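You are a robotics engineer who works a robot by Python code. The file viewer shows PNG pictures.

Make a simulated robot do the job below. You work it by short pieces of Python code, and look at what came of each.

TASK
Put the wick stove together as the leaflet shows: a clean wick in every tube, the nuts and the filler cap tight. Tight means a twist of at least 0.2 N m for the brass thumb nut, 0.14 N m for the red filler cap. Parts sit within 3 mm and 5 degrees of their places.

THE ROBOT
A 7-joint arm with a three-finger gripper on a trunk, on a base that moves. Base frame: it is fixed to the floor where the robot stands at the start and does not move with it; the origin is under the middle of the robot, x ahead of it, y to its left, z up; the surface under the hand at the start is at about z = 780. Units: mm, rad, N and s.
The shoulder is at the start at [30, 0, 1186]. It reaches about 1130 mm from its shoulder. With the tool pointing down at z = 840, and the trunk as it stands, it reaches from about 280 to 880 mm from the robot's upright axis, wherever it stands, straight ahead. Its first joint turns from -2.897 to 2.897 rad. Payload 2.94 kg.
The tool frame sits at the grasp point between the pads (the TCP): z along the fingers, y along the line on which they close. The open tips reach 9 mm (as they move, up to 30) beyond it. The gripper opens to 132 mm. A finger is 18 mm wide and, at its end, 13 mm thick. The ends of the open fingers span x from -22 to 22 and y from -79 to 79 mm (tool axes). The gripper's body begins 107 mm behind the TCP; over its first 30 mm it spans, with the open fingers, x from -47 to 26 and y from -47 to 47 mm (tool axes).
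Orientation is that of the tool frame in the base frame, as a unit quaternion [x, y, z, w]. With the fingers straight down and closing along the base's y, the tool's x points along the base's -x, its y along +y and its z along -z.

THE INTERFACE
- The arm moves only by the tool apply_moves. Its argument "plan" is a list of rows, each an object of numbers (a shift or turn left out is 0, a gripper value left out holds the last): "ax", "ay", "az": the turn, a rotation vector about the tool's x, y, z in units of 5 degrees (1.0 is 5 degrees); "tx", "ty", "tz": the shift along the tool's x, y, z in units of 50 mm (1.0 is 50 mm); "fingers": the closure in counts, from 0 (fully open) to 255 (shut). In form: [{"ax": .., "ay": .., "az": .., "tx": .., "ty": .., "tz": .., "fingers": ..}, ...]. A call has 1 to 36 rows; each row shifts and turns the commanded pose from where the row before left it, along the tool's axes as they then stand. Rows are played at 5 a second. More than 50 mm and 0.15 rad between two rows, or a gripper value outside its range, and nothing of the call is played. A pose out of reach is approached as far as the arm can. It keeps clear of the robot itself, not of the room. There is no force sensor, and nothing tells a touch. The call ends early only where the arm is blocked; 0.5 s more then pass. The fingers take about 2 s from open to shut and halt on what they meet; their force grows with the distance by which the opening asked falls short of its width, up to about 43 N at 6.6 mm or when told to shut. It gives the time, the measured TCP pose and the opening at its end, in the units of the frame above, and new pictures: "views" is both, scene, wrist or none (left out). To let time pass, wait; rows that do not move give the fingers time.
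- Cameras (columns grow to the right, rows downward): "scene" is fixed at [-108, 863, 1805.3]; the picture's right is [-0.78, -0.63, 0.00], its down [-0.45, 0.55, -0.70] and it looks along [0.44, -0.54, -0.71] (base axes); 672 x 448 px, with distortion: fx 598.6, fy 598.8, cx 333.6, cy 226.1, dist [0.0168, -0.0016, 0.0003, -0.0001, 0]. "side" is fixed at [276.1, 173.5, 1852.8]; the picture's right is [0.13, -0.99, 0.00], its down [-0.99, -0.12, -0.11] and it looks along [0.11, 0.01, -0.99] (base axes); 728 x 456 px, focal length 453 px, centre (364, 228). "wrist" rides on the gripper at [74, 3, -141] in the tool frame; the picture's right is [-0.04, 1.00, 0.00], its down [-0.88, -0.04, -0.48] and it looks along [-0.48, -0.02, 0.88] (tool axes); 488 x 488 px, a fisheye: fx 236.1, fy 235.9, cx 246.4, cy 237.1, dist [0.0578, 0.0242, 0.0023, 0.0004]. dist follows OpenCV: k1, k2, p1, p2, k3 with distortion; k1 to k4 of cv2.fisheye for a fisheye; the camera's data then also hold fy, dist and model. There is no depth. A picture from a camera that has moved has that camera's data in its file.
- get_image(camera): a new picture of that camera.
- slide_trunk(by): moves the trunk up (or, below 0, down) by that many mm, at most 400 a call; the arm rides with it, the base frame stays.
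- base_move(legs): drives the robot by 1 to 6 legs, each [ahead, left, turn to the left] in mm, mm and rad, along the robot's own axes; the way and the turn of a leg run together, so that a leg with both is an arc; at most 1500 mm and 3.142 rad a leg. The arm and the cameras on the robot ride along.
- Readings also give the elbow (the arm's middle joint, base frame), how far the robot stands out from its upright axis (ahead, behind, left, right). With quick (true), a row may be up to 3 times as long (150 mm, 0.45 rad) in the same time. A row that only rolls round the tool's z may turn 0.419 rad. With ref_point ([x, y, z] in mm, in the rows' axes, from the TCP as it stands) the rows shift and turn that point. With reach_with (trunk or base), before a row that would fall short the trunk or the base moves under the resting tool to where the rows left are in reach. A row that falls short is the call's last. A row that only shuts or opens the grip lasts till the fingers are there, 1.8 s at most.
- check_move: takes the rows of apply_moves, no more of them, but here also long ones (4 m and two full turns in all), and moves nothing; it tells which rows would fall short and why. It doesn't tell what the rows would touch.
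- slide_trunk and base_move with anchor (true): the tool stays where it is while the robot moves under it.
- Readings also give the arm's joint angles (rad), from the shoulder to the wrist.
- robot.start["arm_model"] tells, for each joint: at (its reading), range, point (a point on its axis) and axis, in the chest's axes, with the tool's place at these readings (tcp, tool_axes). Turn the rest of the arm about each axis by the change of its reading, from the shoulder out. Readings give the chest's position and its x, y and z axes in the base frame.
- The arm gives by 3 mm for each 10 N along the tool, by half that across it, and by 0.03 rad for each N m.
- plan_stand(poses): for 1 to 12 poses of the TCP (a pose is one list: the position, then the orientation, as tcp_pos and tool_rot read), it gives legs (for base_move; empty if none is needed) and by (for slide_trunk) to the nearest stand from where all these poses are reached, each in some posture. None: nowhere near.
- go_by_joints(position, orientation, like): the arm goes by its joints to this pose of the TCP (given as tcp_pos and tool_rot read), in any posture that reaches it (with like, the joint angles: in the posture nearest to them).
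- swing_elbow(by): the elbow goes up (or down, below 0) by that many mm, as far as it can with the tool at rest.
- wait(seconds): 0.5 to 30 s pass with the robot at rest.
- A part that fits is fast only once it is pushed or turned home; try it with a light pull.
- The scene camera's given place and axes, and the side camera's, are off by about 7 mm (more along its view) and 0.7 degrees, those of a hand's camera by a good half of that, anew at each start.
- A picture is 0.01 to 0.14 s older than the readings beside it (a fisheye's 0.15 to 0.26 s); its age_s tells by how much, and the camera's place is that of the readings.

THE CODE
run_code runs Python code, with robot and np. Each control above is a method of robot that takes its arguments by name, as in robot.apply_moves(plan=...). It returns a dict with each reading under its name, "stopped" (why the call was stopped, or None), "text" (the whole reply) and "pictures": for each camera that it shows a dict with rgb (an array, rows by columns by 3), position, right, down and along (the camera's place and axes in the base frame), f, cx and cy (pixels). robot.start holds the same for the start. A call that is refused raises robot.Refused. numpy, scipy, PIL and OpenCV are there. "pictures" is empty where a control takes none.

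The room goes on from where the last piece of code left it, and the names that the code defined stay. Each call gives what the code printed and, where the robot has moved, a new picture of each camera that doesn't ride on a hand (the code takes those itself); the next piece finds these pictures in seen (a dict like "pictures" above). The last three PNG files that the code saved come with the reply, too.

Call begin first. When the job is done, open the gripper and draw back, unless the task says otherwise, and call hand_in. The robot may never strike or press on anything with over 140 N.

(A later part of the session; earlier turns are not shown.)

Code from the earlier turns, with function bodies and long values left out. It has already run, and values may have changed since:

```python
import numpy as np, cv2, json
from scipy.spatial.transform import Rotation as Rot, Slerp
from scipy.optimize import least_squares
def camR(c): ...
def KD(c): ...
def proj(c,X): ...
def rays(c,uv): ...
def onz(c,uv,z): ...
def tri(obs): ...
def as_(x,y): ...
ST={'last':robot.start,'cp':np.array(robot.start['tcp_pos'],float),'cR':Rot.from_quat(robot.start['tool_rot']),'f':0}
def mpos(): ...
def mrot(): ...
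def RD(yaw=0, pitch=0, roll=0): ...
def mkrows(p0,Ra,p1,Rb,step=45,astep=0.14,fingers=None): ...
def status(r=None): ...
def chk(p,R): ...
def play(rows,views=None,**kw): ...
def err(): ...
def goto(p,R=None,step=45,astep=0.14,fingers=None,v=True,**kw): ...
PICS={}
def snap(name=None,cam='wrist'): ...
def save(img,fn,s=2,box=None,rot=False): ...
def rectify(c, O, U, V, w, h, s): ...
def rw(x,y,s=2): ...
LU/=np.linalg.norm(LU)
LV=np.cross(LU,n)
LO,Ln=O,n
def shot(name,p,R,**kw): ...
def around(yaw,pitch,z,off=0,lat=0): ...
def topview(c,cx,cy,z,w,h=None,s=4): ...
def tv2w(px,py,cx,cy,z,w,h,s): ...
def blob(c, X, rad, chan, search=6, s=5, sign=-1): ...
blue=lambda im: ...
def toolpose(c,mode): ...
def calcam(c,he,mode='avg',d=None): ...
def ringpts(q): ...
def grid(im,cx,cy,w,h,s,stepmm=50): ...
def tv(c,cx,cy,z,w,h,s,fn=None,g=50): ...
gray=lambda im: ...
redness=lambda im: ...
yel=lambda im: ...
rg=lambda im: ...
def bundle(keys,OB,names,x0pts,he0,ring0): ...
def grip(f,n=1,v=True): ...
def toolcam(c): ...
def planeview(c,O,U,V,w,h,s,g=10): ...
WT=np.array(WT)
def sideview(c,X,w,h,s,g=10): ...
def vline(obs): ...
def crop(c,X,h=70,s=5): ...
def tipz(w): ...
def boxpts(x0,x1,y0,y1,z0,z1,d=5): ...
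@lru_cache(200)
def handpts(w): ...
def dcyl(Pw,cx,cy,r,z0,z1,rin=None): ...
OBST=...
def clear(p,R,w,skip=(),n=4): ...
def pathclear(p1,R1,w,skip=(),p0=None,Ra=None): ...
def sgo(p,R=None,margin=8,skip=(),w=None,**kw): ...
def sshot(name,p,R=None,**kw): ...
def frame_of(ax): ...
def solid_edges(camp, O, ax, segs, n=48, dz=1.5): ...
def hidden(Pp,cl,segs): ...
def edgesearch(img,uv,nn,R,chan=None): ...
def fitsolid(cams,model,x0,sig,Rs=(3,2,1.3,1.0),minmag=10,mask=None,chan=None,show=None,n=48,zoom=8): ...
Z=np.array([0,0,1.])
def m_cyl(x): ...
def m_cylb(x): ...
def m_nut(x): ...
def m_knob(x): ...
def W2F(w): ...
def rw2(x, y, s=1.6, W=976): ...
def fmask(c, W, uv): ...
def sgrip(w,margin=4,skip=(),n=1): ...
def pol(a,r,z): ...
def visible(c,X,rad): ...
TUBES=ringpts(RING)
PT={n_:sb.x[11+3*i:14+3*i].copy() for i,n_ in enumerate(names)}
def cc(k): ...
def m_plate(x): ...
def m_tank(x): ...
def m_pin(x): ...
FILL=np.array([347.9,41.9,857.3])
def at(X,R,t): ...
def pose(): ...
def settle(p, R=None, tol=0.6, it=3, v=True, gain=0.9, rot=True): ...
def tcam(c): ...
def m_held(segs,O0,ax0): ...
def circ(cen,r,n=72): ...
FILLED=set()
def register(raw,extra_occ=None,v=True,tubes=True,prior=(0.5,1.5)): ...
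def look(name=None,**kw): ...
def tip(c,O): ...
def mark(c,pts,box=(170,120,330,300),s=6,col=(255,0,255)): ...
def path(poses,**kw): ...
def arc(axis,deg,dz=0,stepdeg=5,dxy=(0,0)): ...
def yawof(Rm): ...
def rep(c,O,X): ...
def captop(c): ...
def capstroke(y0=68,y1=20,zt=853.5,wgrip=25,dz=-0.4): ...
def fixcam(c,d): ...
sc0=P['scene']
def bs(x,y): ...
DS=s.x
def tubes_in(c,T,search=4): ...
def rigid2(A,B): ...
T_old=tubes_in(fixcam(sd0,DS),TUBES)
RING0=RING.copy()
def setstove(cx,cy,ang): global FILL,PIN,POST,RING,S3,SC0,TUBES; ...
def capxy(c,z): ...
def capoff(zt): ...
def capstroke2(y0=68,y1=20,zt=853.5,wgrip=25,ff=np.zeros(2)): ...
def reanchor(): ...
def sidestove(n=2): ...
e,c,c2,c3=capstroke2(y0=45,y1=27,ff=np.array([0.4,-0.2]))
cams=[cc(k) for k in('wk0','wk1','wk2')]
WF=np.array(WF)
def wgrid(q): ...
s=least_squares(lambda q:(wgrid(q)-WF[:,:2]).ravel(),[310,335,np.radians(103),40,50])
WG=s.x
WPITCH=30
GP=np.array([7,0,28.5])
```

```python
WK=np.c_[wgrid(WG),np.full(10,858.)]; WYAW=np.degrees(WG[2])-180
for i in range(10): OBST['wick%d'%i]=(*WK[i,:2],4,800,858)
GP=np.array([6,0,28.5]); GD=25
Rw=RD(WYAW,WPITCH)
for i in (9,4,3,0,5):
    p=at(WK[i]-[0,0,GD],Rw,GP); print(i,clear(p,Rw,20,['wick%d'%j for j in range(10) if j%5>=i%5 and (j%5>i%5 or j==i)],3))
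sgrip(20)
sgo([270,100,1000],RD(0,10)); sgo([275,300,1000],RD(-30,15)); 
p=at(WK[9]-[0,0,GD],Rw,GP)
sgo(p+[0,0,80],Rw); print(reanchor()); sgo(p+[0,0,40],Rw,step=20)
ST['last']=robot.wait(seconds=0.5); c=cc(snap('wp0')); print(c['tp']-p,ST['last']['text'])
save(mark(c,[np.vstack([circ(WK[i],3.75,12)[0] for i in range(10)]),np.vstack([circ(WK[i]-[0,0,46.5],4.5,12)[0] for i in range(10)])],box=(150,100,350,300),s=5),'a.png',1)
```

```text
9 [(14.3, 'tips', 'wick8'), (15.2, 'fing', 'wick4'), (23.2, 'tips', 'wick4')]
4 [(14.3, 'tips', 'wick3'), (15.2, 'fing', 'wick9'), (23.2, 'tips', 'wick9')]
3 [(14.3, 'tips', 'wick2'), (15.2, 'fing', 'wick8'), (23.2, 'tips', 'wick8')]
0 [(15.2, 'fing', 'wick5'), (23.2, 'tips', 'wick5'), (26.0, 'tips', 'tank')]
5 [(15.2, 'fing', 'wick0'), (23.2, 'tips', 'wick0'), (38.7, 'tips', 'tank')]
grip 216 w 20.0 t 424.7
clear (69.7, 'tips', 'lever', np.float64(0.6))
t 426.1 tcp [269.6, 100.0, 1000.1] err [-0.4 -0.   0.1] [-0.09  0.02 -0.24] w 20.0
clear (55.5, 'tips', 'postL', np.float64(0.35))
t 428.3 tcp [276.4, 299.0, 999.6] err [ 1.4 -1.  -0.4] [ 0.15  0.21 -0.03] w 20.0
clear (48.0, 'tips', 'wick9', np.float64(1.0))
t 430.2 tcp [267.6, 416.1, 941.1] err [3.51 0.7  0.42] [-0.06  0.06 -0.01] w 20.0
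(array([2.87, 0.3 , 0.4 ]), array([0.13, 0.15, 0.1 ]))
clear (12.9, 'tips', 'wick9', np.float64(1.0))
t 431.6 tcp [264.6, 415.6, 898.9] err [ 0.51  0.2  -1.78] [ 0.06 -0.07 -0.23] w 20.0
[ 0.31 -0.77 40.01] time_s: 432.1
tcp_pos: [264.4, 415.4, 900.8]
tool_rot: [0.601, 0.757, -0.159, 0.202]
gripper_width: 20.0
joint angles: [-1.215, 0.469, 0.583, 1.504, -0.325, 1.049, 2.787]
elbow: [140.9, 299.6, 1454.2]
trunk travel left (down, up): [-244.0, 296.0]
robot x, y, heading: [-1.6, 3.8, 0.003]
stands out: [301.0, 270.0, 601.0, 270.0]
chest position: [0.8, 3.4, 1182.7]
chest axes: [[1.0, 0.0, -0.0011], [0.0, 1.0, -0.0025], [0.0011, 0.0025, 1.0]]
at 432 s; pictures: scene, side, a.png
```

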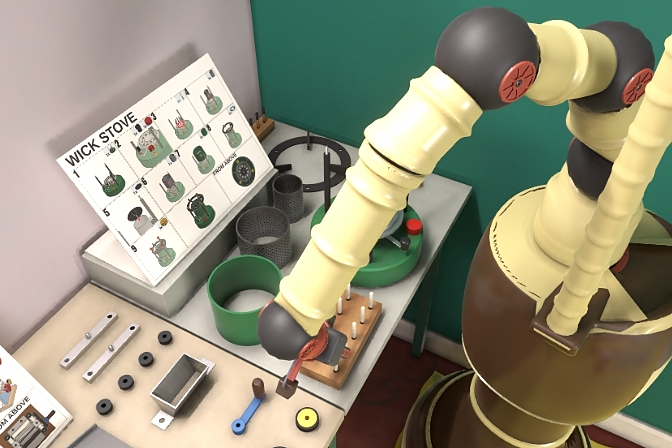

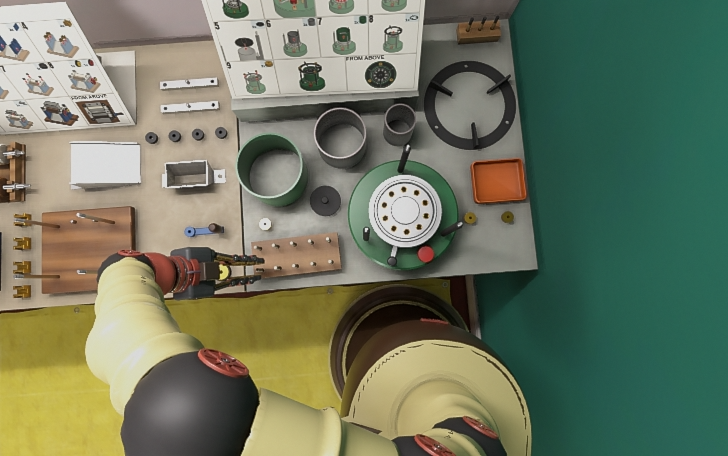

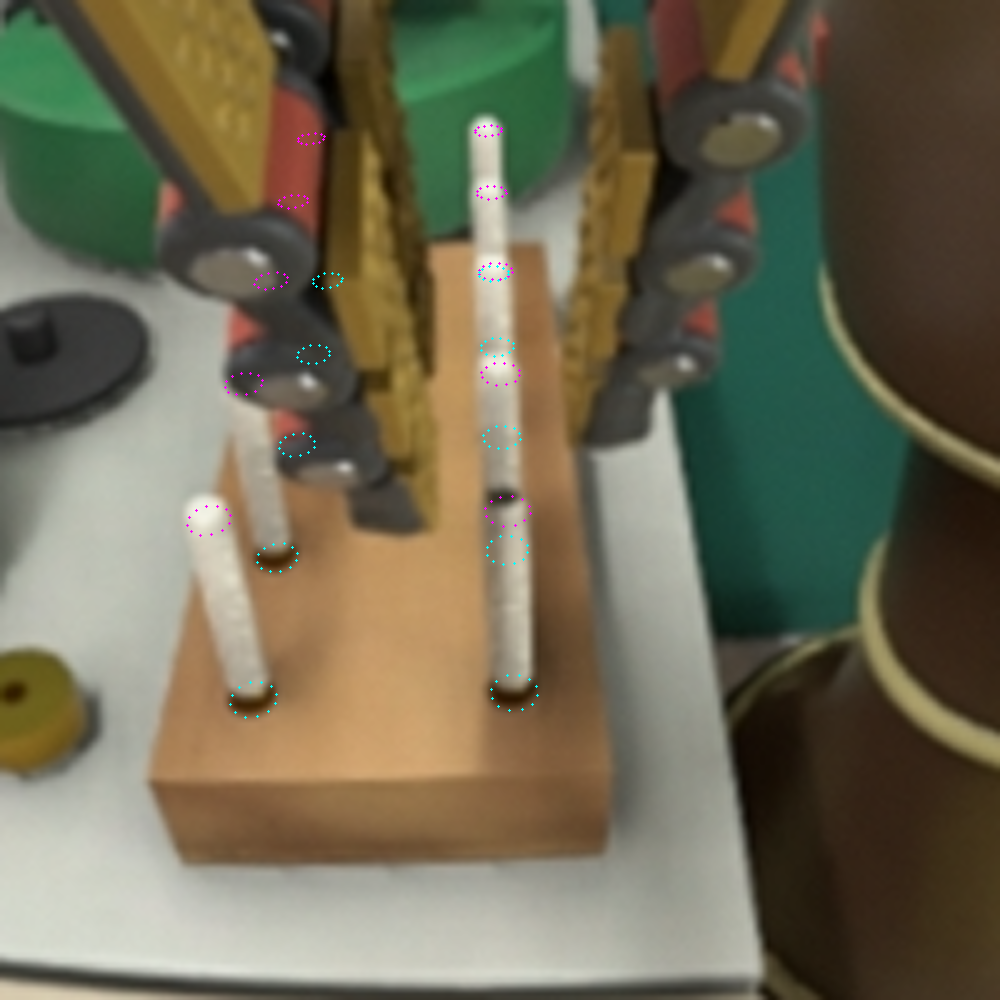

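```python
goto(ST['cp']+(p-c['tp']),step=12); ST['last']=robot.wait(seconds=0.5); c0=cc(snap('wp1')); print(c0['tp']-p)
grip(W2F(11)); grip(W2F(3.5),2); c1=cc(snap('wp2')); print(c1['tp']-p)
goto(ST['cp']+[0,0,12],step=6); goto(ST['cp']+[0,0,48],step=12); ST['last']=robot.wait(seconds=0.5); c2=cc(snap('wp3'))
save(np.hstack([k['rgb'][140:280,205:295] for k in(c2,c1,c0)]),'a.png',6,rot=True)
```

```text
t 433.4 tcp [263.2, 416.1, 860.7] err [-0.58 -0.07  0.02] [ 0.23 -0.07 -0.31] w 20.0
[-0.5   0.86  0.43]
grip 234 w 11.2 t 434.8
grip 248 w 7.4 t 436.0
[ 0.3   0.38 -0.08]
t 436.8 tcp [263.8, 415.9, 873.2] err [ 0.02 -0.27  0.52] [ 0.22  0.09 -0.35] w 7.4
t 437.9 tcp [262.8, 416.2, 921.2] err [-0.98  0.03  0.52] [ 0.22  0.09 -0.35] w 7.4
at 438 s; pictures: scene, side, a.png
```

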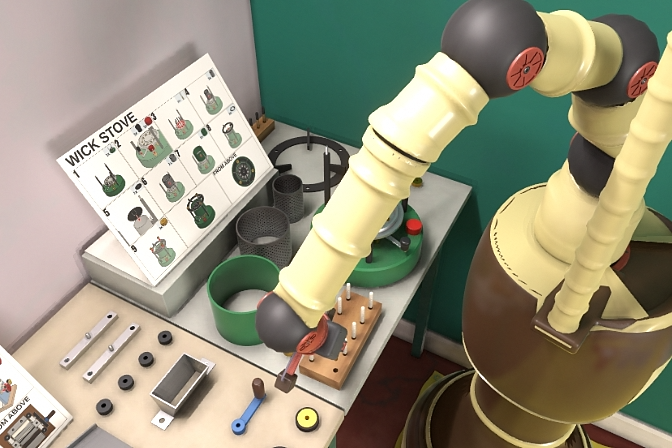

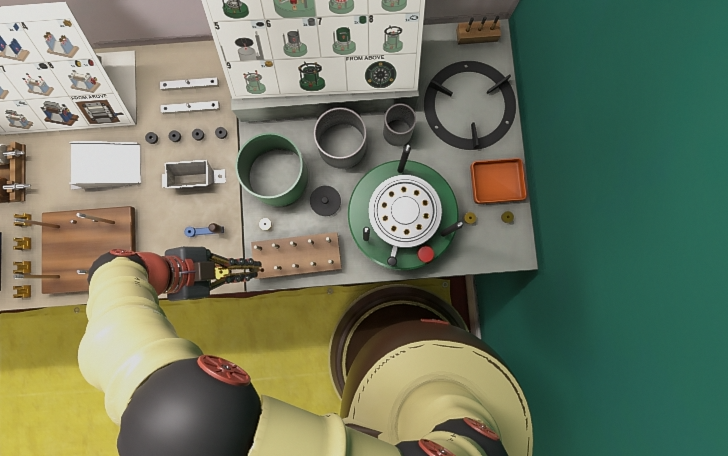

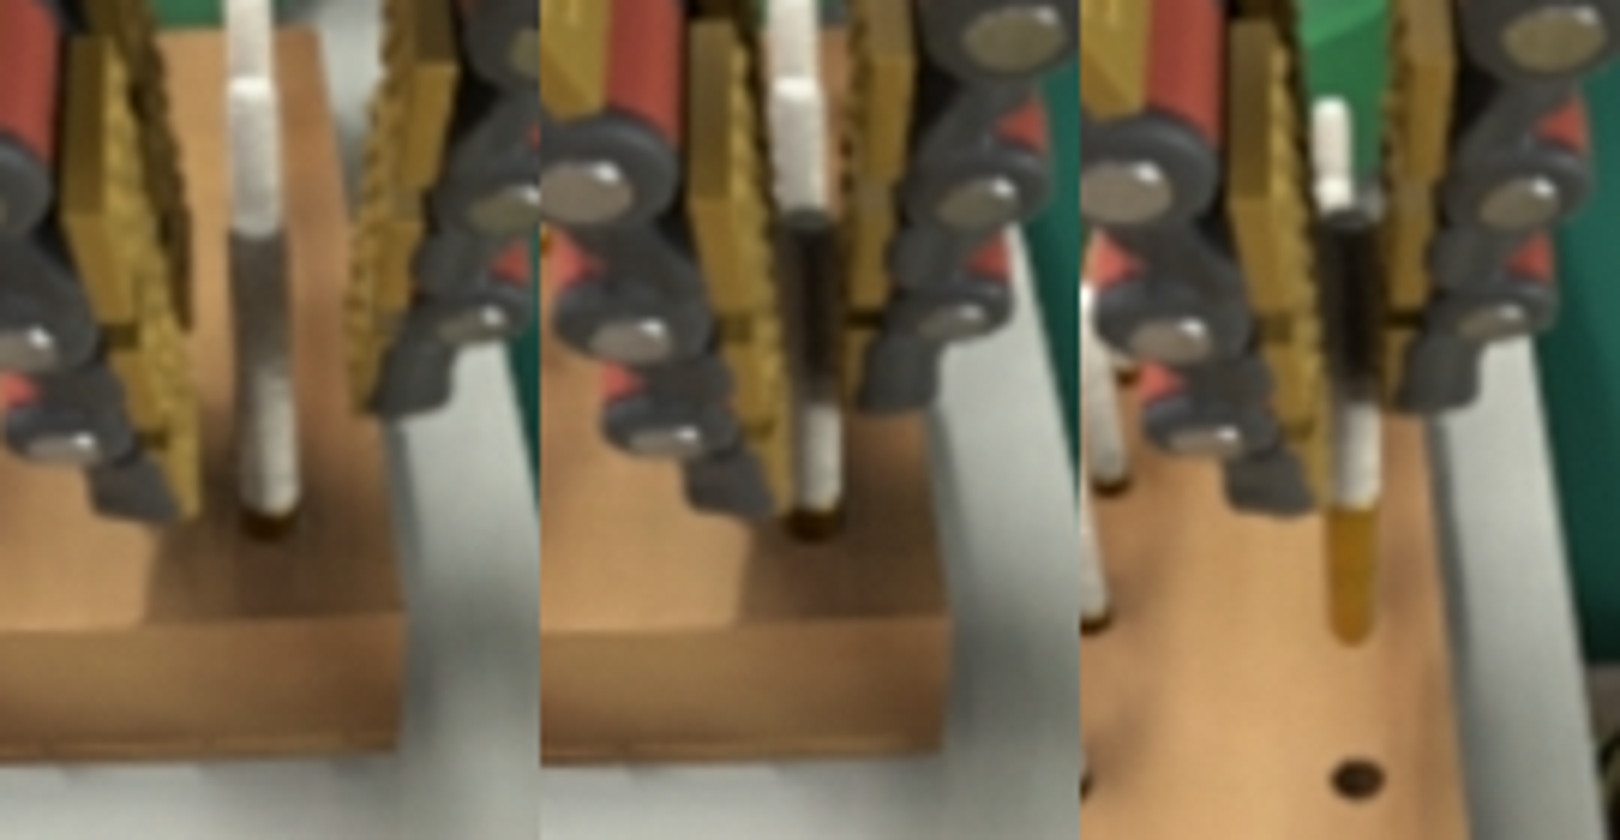

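```python
WUP=c1['tR'].T@Z; WTOP=c1['tR'].T@(WK[9]-c1['tp']); print(WUP,WTOP)
del OBST['wick9']
def heldclear(p0,Ra,p1,R1,pts,rad,skip=()):
    rv=(Ra.inv()*R1).as_rotvec(); best=(1e9,)
    for s in np.linspace(0,1,40):
        Pw=(Ra*Rot.from_rotvec(rv*s)).apply(pts)+p0+(np.array(p1)-p0)*s
        for on,o in OBST.items():
            if on not in skip: best=min(best,(round(float(dcyl(Pw,*o).min()-rad),1),on,round(s,2)))
    return best
WPTS=GP+np.linspace(-50,25,16)[:,None]*WUP
def wgo(p,R,**kw):
    h=heldclear(ST['cp'],ST['cR'],p,R,WPTS,4)
    if h[0]<6: raise RuntimeError('held too close %s'%(h,))
    return sgo(p,R,**kw)
TY={0:-78,1:-100,2:-125,3:-133,4:-142,5:-140,6:-122,7:-102,8:-82,9:-76}
ti=7; Rt_=RD(TY[ti],WPITCH)
wgo(at([*WK[9,:2],985],Rw,GP),Rw)
wgo(at(pol(70,150,985),Rt_,GP),Rt_); status()
wgo(at([*TUBES[ti,:2],975],Rt_,GP),Rt_); print(reanchor()); status()
c=look('wi0')
save(c,'a.png',5,box=(150,100,350,300),rot=True)
a=snap(None,'scene'); b=snap(None,'side'); save(np.hstack([crop(a,TUBES[ti]+[0,0,40],40,10),crop(b,TUBES[ti]+[0,0,40],40,10)]),'b.png',1)
```

```text
[-0.5  -0.   -0.87] [-6.82 -0.32  6.92]
clear (42.8, 'tips', 'wick4', np.float64(0.0))
t 439.5 tcp [262.6, 414.9, 1013.6] err [-1.49 -0.5   0.92] [ 0.3   0.02 -0.33] w 7.4
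clear (94.5, 'tips', 'postL', np.float64(0.83))
t 441.3 tcp [481.1, 249.0, 1012.5] err [-2.   -2.5  -0.18] [ 0.06 -0.1  -0.58] w 7.4
t 441.3 tcp [481.1, 249.0, 1012.5] rot [0.754, 0.604, -0.201, 0.162] w 7.4 j [-0.668, 0.391, 0.492, 1.461, -0.34, 1.234, 2.646] stop None
clear (28.3, 'tips', 'postR', np.float64(1.0))
t 442.9 tcp [423.7, 63.9, 1002.9] err [-1.76 -0.98  0.22] [ 0.03 -0.37 -0.34] w 7.4
(array([-2.05, -0.97, -0.12]), array([-0.  , -0.2 , -0.45]))
t 443.4 tcp [423.7, 63.7, 1002.4] rot [0.754, 0.605, -0.2, 0.163] w 7.4 j [-0.433, 0.079, 0.634, 1.833, -0.499, 0.988, 2.585] stop None
register n 10 d [-0.4   0.46 -0.23  0.05 -0.29 -0.88] rms px 0.08
at 444 s; pictures: scene, side, a.png, b.png
```

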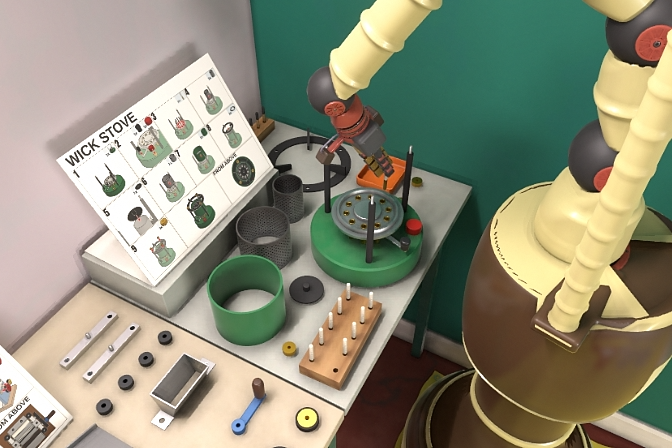

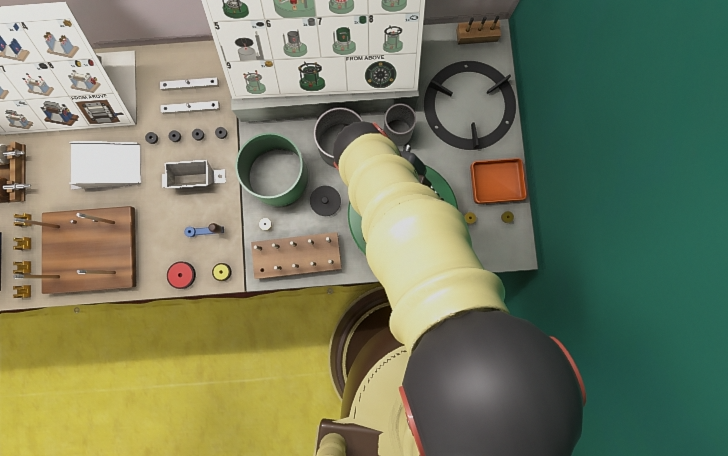

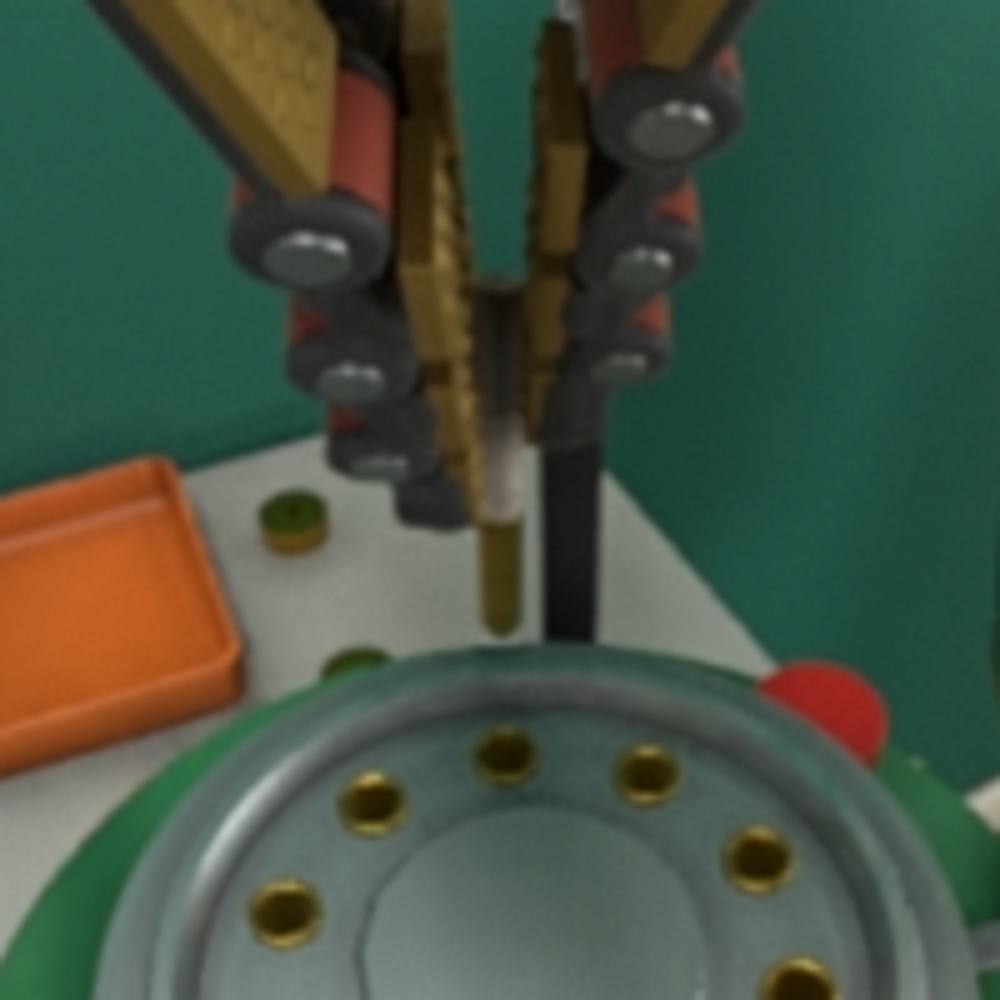

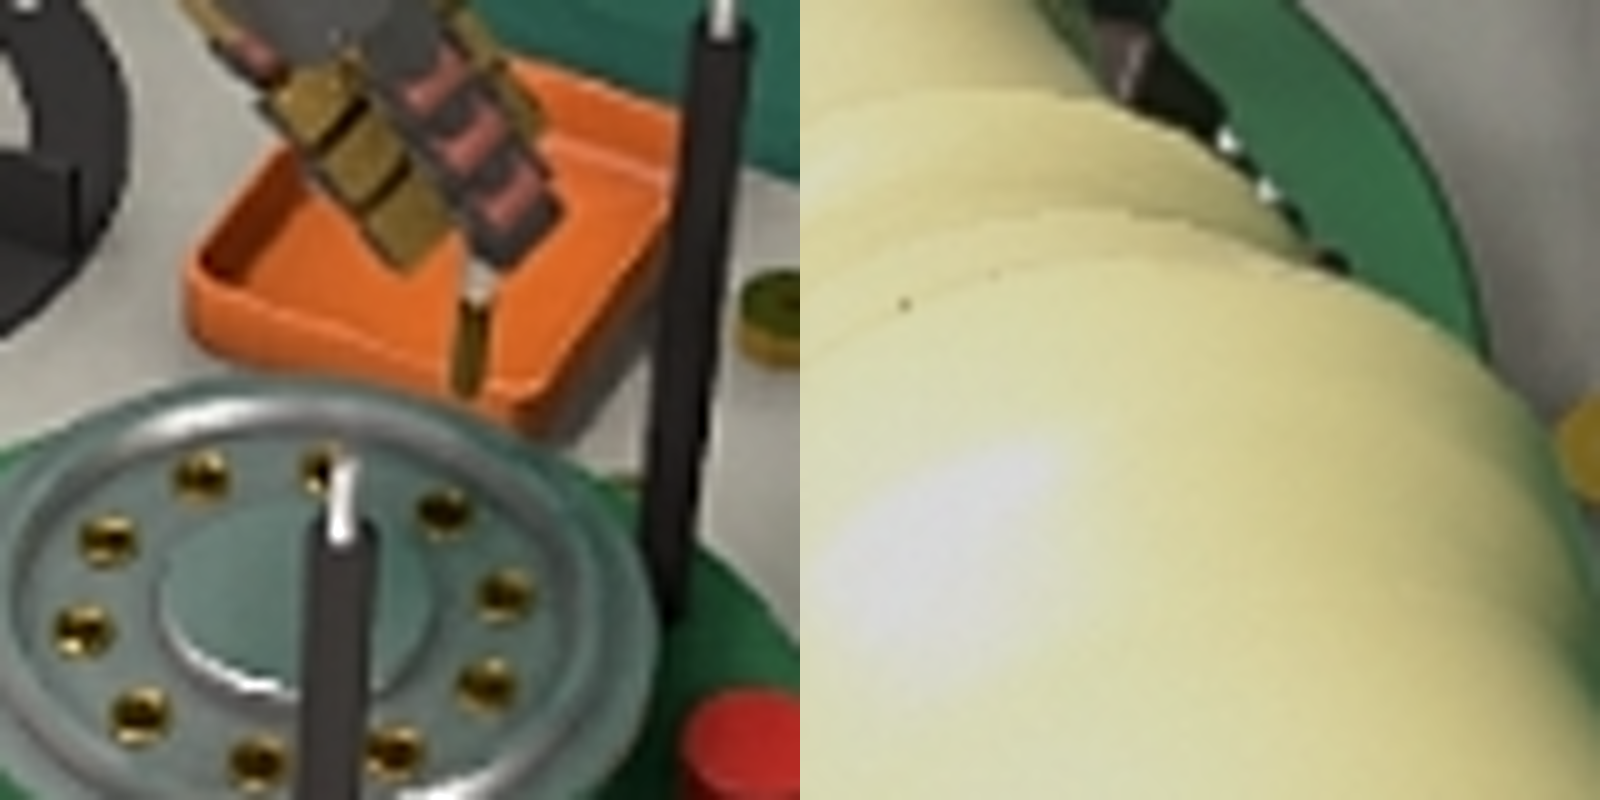

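```python
Ls=[(np.array([*RING0[:2],898.4]),(367,208)),(np.array([374.3,418.2,796]),(289,346)),(np.array([459.4,-148,796]),(417,180)),(np.array([399.5,-106.8,798]),(428,199))]
T0=ringpts(RING0)
s=least_squares(lambda d:np.r_[(proj(fixcam(sc0,d),[l[0] for l in Ls])-[l[1] for l in Ls]).ravel()/0.7,d[:3]/8,d[3:]/12],np.zeros(6)); DSC=s.x
for it in range(2):
    cS=fixcam(sc0,DSC); Ls2=[]
    for i in (0,1,2,4,5,6,7,9): Ls2.append((T0[i],blob(cS,T0[i],6,blue,search=5)[0],0.2))
    for n_ in('h0','h2'): Ls2.append((PT[n_],blob(cS,PT[n_],3.5,gray,search=5,sign=1)[0],0.5))
    Ls2.append((np.array([374.3,418.2,796]),blob(cS,np.array([374.3,418.2,796]),2.8,rg,search=4)[0],0.4))
    Ls2.append((PT['cap'],blob(cS,PT['cap'],18,redness,search=5,sign=1)[0],1))
    s=least_squares(lambda d:np.r_[((proj(fixcam(sc0,d),[l[0] for l in Ls2])-[l[1] for l in Ls2])/np.array([l[2] for l in Ls2])[:,None]).ravel(),d[:3]/8,d[3:]/12],DSC,loss='soft_l1'); DSC=s.x
print(DSC,s.fun[:-6])
cS=fixcam(a,DSC); top=tip(c,WTOP); print(top-TUBES[ti],c['tR']@WUP)
save(np.hstack([sideview(c,top-[0,0,60],30,70,12,g=5),sideview(cS,top-[0,0,60],30,70,12,g=5),sideview(c,TUBES[ti],30,70,12,g=5),sideview(cS,TUBES[ti],30,70,12,g=5)]),'a.png',1); print(top)
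```

```text
[ 1.8  -5.49 -3.67  5.47  2.41 10.46] [ 0.16 -0.02 -0.53  0.86 -1.18 -0.51 -2.04 -0.42  0.97 -0.23  0.7   0.1   1.2   0.43 -0.21  0.32 -0.15  0.3  -0.35 -0.55  0.89 -0.67 -0.13  0.13]
[ -2.91  -0.68 106.41] [-0.  0.  1.]
[420.67  55.35 999.69]
at 444 s; pictures: a.png
```

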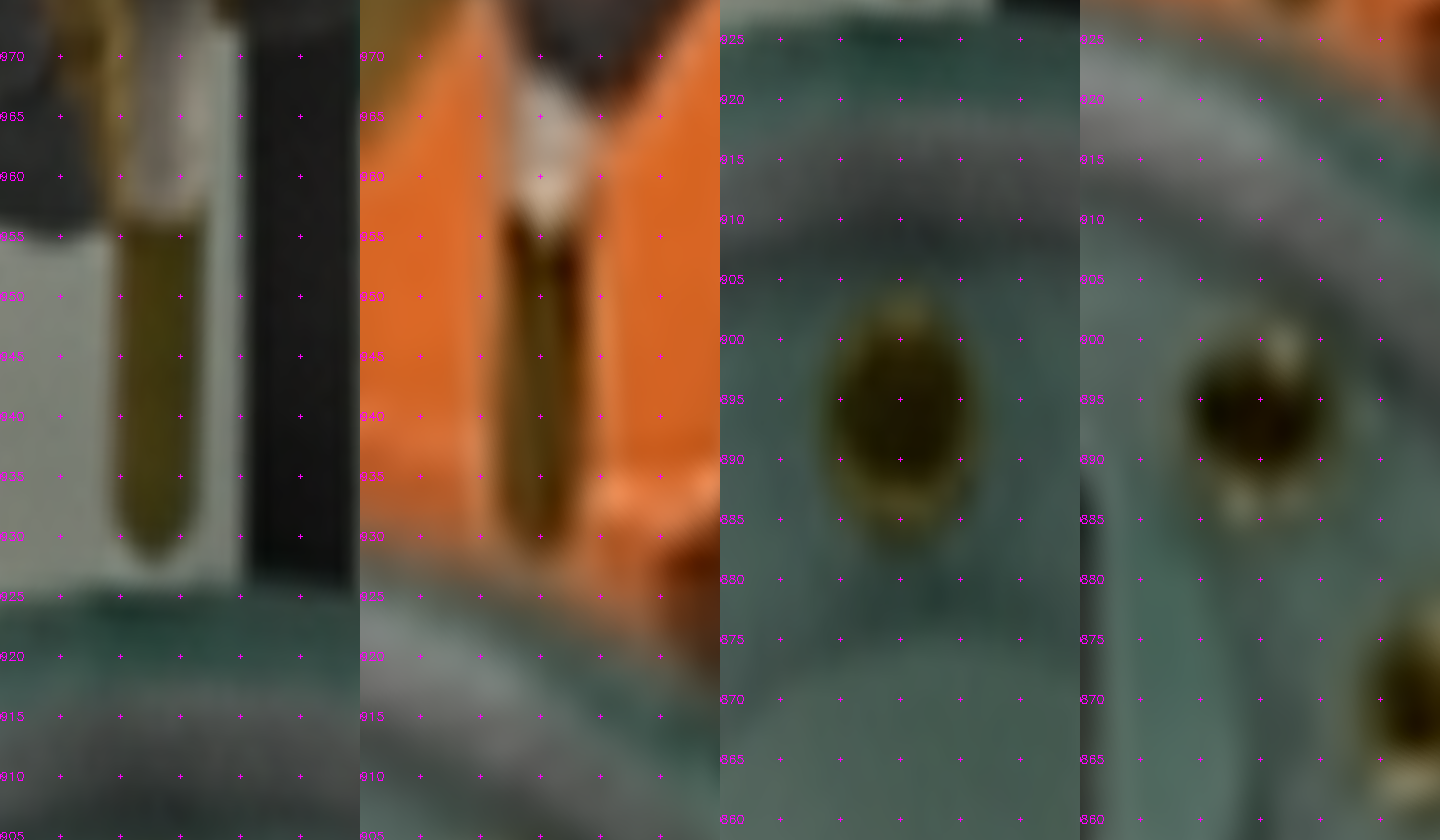

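```python
def wsegs(L): return [dict(r=2.4,z0=-L,z1=-L+1.8,e='b'),dict(r=3.7,z0=-L+1.8,z1=-L+27,e='bs',ns=22)]
def fitwick(c,top,up,L,extra=(),sig=(0.4,1.0,0.3,1.0,3.0,2.0),show=None):
    # x: top shift along (in-plane normal, tool y, axis), tilt in-plane, tilt sideways, length
    ey=np.array([0,1.,0]); en=np.cross(ey,up); en/=np.linalg.norm(en)
    def tl(x):
        u=up+np.radians(x[3])*en+np.radians(x[4])*ey; u/=np.linalg.norm(u); return top+x[0]*en+x[1]*ey+x[2]*up,u
    def m(x):
        t,u=tl(x); return tip(c,t),c['tR']@u,wsegs(x[5])
    mk_=lambda cam,W,uv: fmask(cam,W,uv) if 'tR' in cam else np.ones(len(W),bool)
    x,sd,r_=fitsolid([c]+list(extra),m,[0,0,0,0,0,L],sig,mask=mk_,Rs=(3,2,1.3,1),n=24,minmag=8,show=show,chan=None)
    t,u=tl(x); return t-u*x[5],u,x,sd
WTIP,WAX,x,sd=fitwick(c,WTOP,WUP,69.5,[cS],sig=(0.4,1,0.3,2,3,2),show='a.png'); print(WTIP,WAX,x,sd)
print(*fitwick(c,WTOP,WUP,69.5,sig=(0.4,1,0.3,0.01,3,2)))
```

```text
[27.    1.44 69.6 ] [-0.5  -0.02 -0.87] [ 1.75  0.21 -0.02 -0.14 -1.2  71.19] [1.04 0.37 0.3  1.   0.36 0.4 ]
[27.58  1.42 66.79] [-0.5  -0.02 -0.87] [ 0.02  0.41  0.01 -0.   -1.06 69.07] [0.39 0.37 0.3  0.01 0.37 0.53]
at 444 s; pictures: a.png
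```

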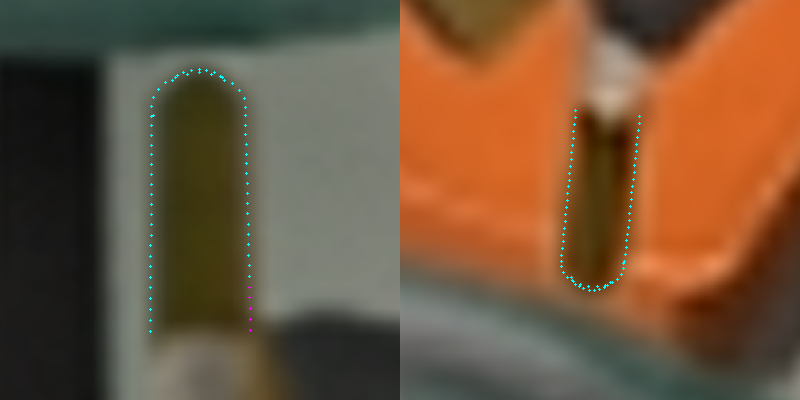

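```python
def upright(R,u):
    w=R.apply(u); ax=np.cross(w,Z); n=np.linalg.norm(ax)
    return R if n<1e-9 else Rot.from_rotvec(ax/n*np.arcsin(n))*R
def servo(c,O,X,Rdes=None,gain=1.0,step=10,**kw):
    # move so that tool point O goes to X (and the tool to Rdes), from the measured pose in c
    Rm=Rot.from_matrix(c['tR']); Rdes=Rm if Rdes is None else Rdes; dR=Rdes*Rm.inv()
    pd=np.array(X,float)-Rdes.apply(O)
    return goto(ST['cp']+gain*(pd-c['tp']),dR*ST['cR'],step=step,v=False,**kw)
Rin=upright(Rt_,WAX); MOUTH=TUBES[ti]*[1,1,0]+[0,0,893.5]
def wocc(c,X,r):
    T=tip(c,WTIP); L=T+np.linspace(0,45,20)[:,None]*(c['tR']@WAX); uv=proj(c,L); u=proj(c,X)[0]; d=np.linalg.norm(c['position']-X)
    return np.linalg.norm(uv-u,axis=1).min()<(r+4.5)*236/d
servo(c,WTIP,MOUTH+[0,0,18],Rin); c=look(extra_occ=wocc); print(tip(c,WTIP)-MOUTH,c['tR']@WAX)
servo(c,WTIP,MOUTH+[0,0,5],Rin); c=look('wi1',extra_occ=wocc); print(tip(c,WTIP)-MOUTH,c['tR']@WAX)
cS=fixcam(snap(None,'scene'),DSC)
save(np.hstack([sideview(c,MOUTH+[0,0,10],30,60,14,g=5),sideview(cS,MOUTH+[0,0,10],30,60,14,g=5)]),'a.png',1)
```

```text
register n 9 d [ 0.2   0.51  0.71 -0.12 -0.63 -0.71] rms px 0.07
[-0.25 -0.31 18.66] [0. 0. 1.]
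register n 9 d [-0.64  0.45  0.16 -0.06 -0.22 -0.68] rms px 0.11
[-0.71 -0.28  4.59] [-0. -0.  1.]
at 447 s; pictures: scene, side, a.png
```

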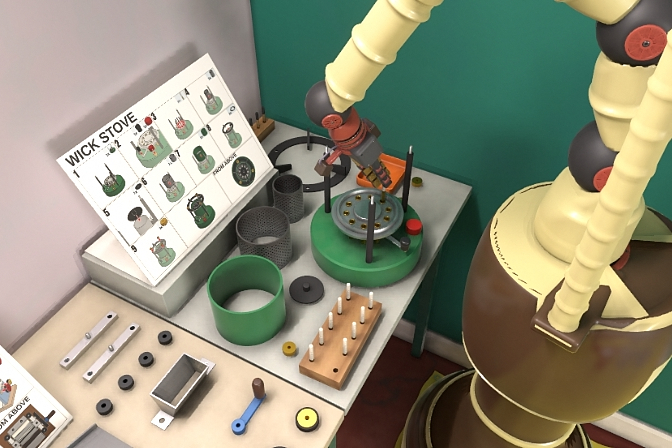

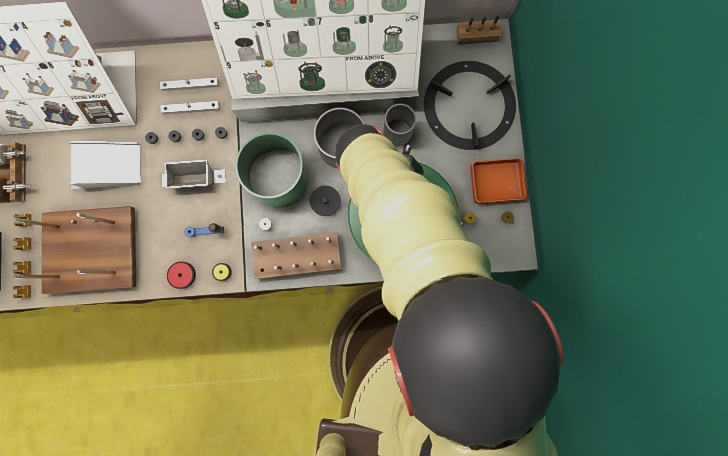

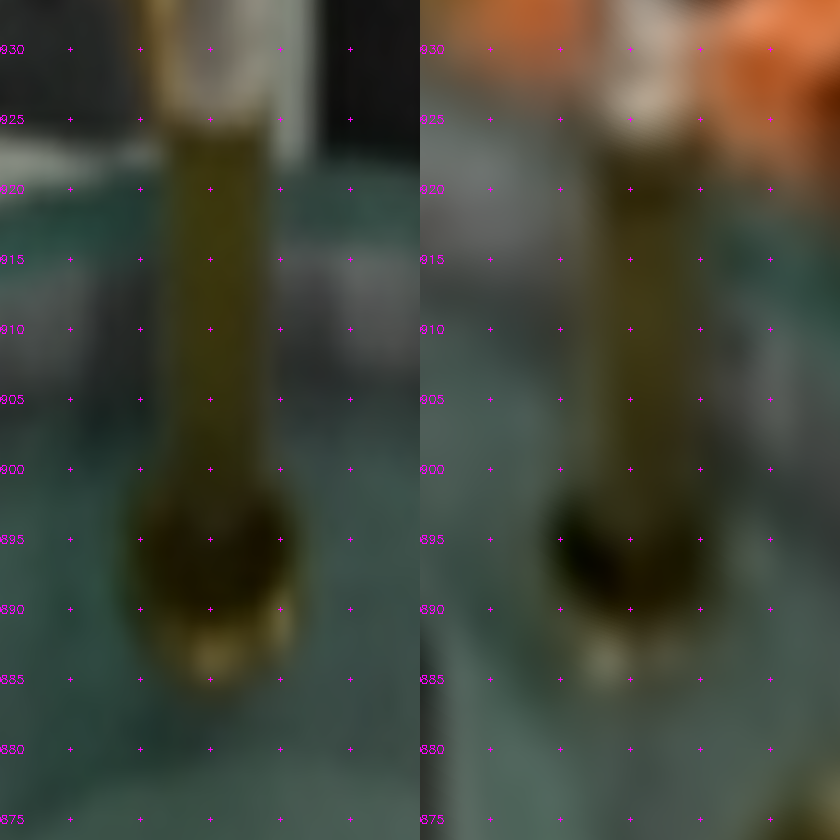

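```python
ims=[]
servo(c,WTIP,MOUTH+[0,0,2],Rin); c=look(extra_occ=wocc,v=False); e0=c['tp']-ST['cp']; print(tip(c,WTIP)-MOUTH,e0)
for dz in [5,5,8,8]:
    goto(ST['cp']+[0,0,-dz],step=4,v=False); c=look(extra_occ=wocc,v=False); e=c['tp']-ST['cp']-e0; print(dz,tip(c,WTIP)-MOUTH,e,c['w'])
    ims.append(c['rgb'][150:270,215:285][::-1,::-1])
    if e[2]>2.5: break
print(clear(c['tp'],Rot.from_matrix(c['tR']),20))
save(np.hstack(ims),'a.png',6)
```

```text
[ 0.93 -0.07  2.16] [-0.67 -0.27  0.16]
5 [ 0.52  0.22 -3.12] [-0.27  0.38 -0.3 ] 7.4
5 [ 0.27  0.17 -7.78] [-0.02  0.32  0.02] 7.4
8 [  0.26   0.31 -16.31] [-0.17  0.53 -0.51] 7.4
8 [  0.13   0.02 -24.54] [-0.37 -0.08 -0.69] 7.4
[(8.5, 'tips', 'boss'), (12.9, 'tips', 'plate'), (16.3, 'tips', 'rim'), (25.1, 'fing', 'boss')]
at 453 s; pictures: scene, side, a.png
```

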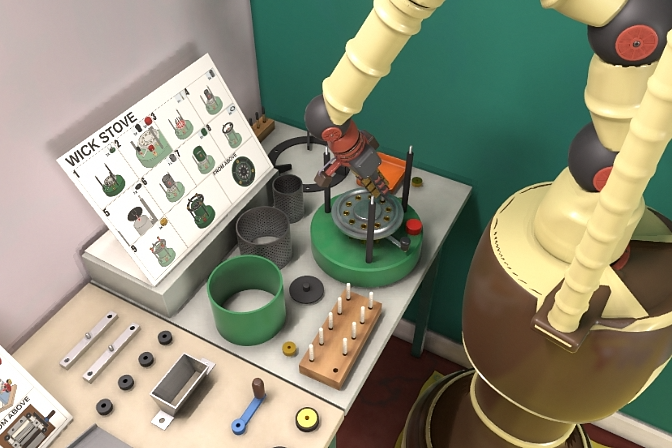

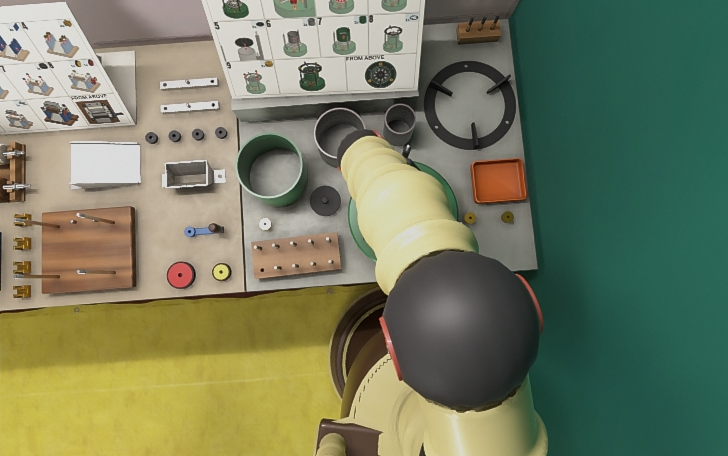

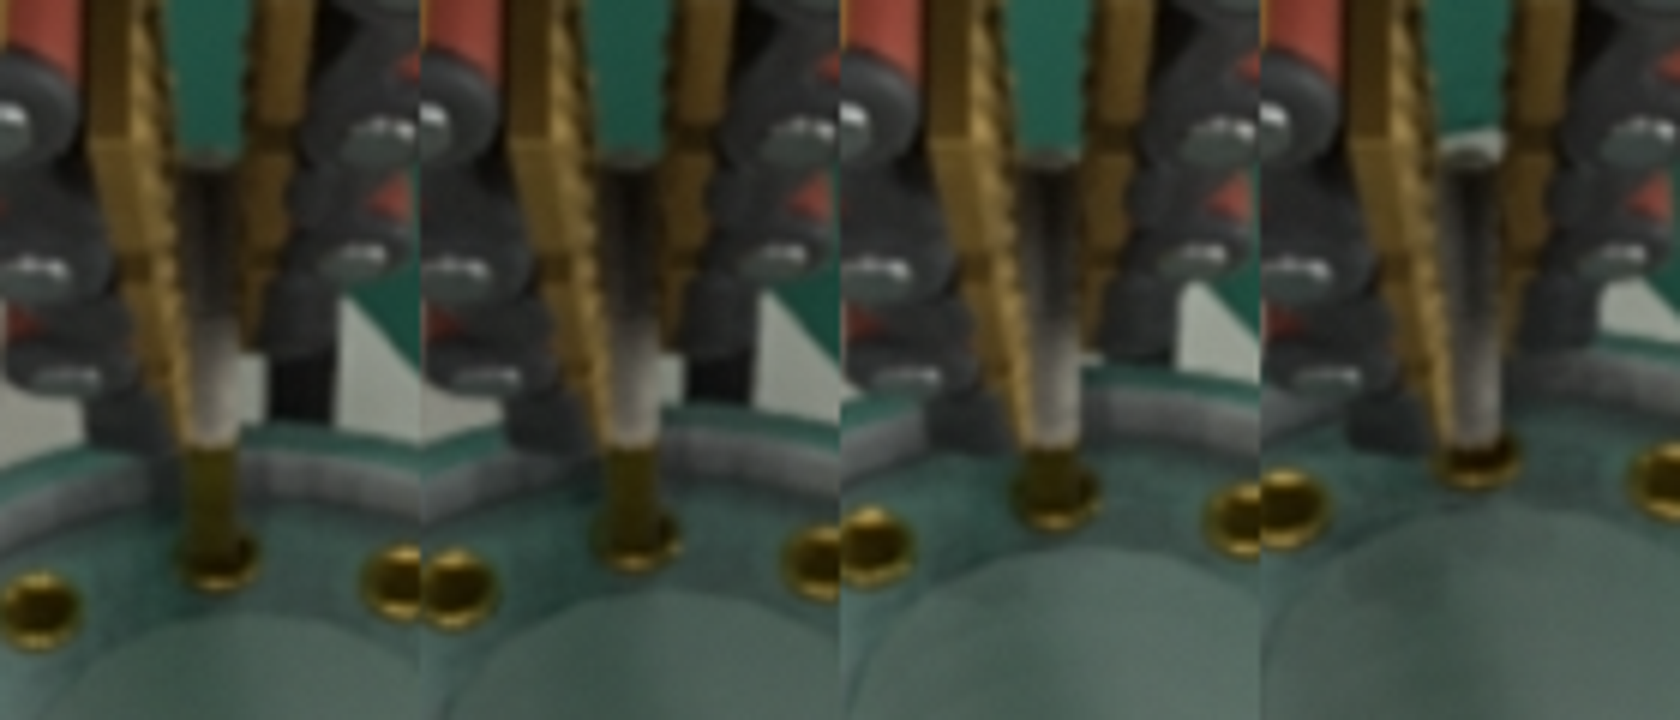

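```python
goto(ST['cp']+[0,0,-4],step=4); grip(W2F(18),2); c=look(extra_occ=wocc); i1=c['rgb'][130:270,200:300][::-1,::-1]
goto(ST['cp']+[0,0,50],step=15); FILLED.add(7); c=look('wi2'); i2=c['rgb'][130:270,200:300][::-1,::-1]
save(np.hstack([i1,i2]),'a.png',6)
cS=fixcam(snap(None,'scene'),DSC)
save(np.hstack([sideview(c,MOUTH+[0,0,10],30,60,14,g=5),sideview(cS,MOUTH+[0,0,10],30,60,14,g=5)]),'b.png',1)
```

```text
t 453.1 tcp [427.9, 66.5, 939.0] err [ 0.47 -0.4  -0.37] [ 0.04  0.16 -0.01] w 7.4
grip 220 w 18.2 t 454.3
register n 8 d [-0.3  -0.36  0.42 -0.35 -1.01 -1.03] rms px 0.13
t 456.1 tcp [427.3, 67.9, 988.8] err [-0.13  1.   -0.57] [0.13 0.09 0.09] w 18.2
register n 9 d [-0.35  0.46 -0.32 -0.19 -0.19 -1.01] rms px 0.09
at 457 s; pictures: scene, side, a.png, b.png
```

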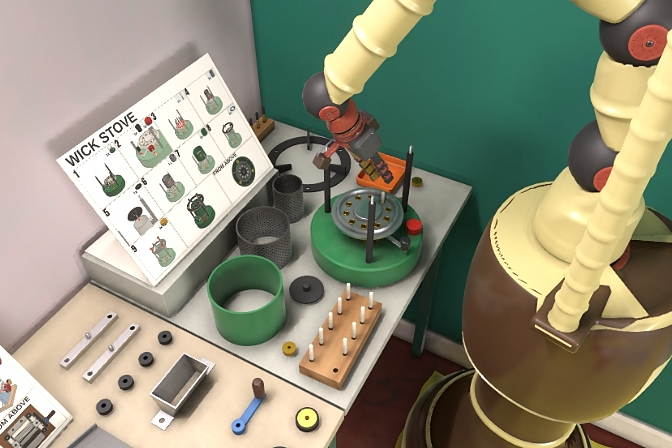

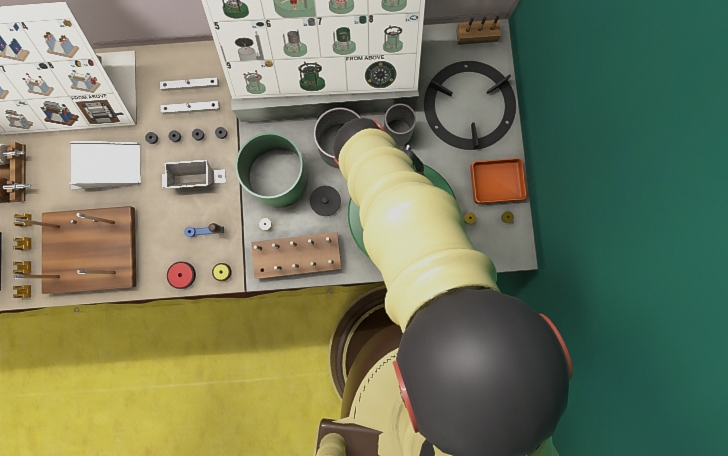

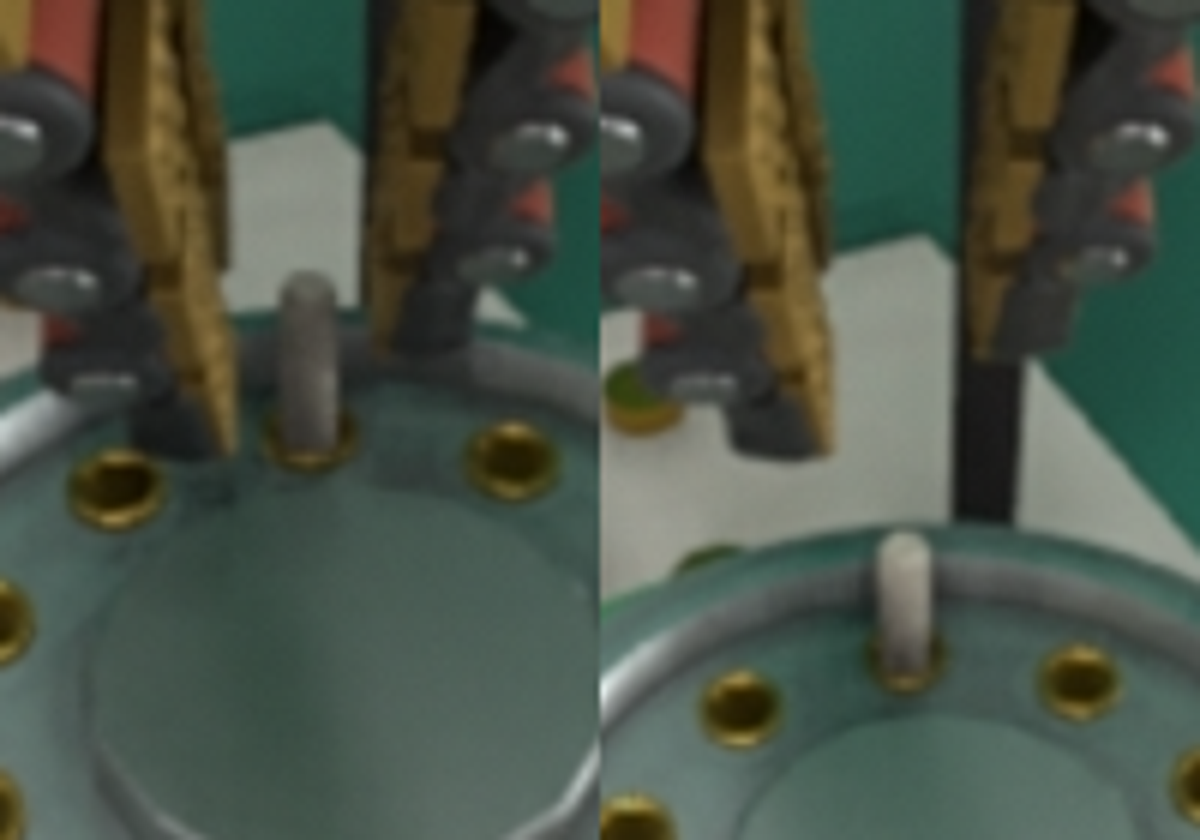

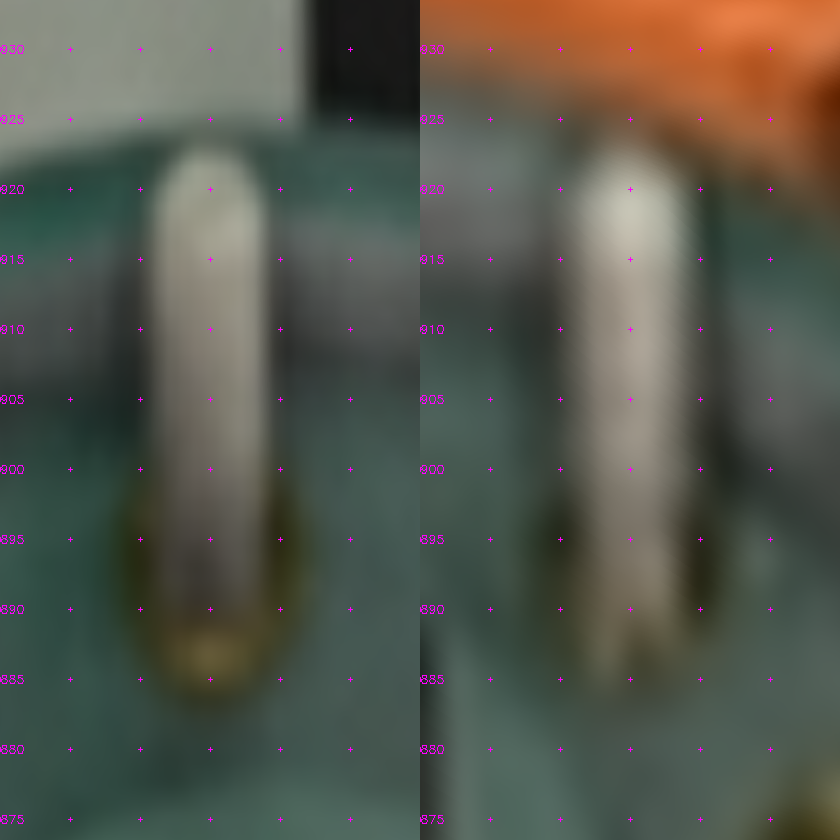

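```python
def leafcrop(k,u,v,w=60,h=70,s=11): return rectify(cc(k),LO+LU*u+LV*v,LU,LV,w,h,s)
save(np.hstack([leafcrop('leaf2',97,-82),leafcrop('leaf1',-87,-1),leafcrop('leaf3',-87,-1)]),'a.png',0.9)
save(np.hstack([leafcrop('leaf3',75,86,80,80,9),leafcrop('leaf3',-59,84,80,80,9)]),'b.png',1)
```

```text
at 457 s; pictures: a.png, b.png
```

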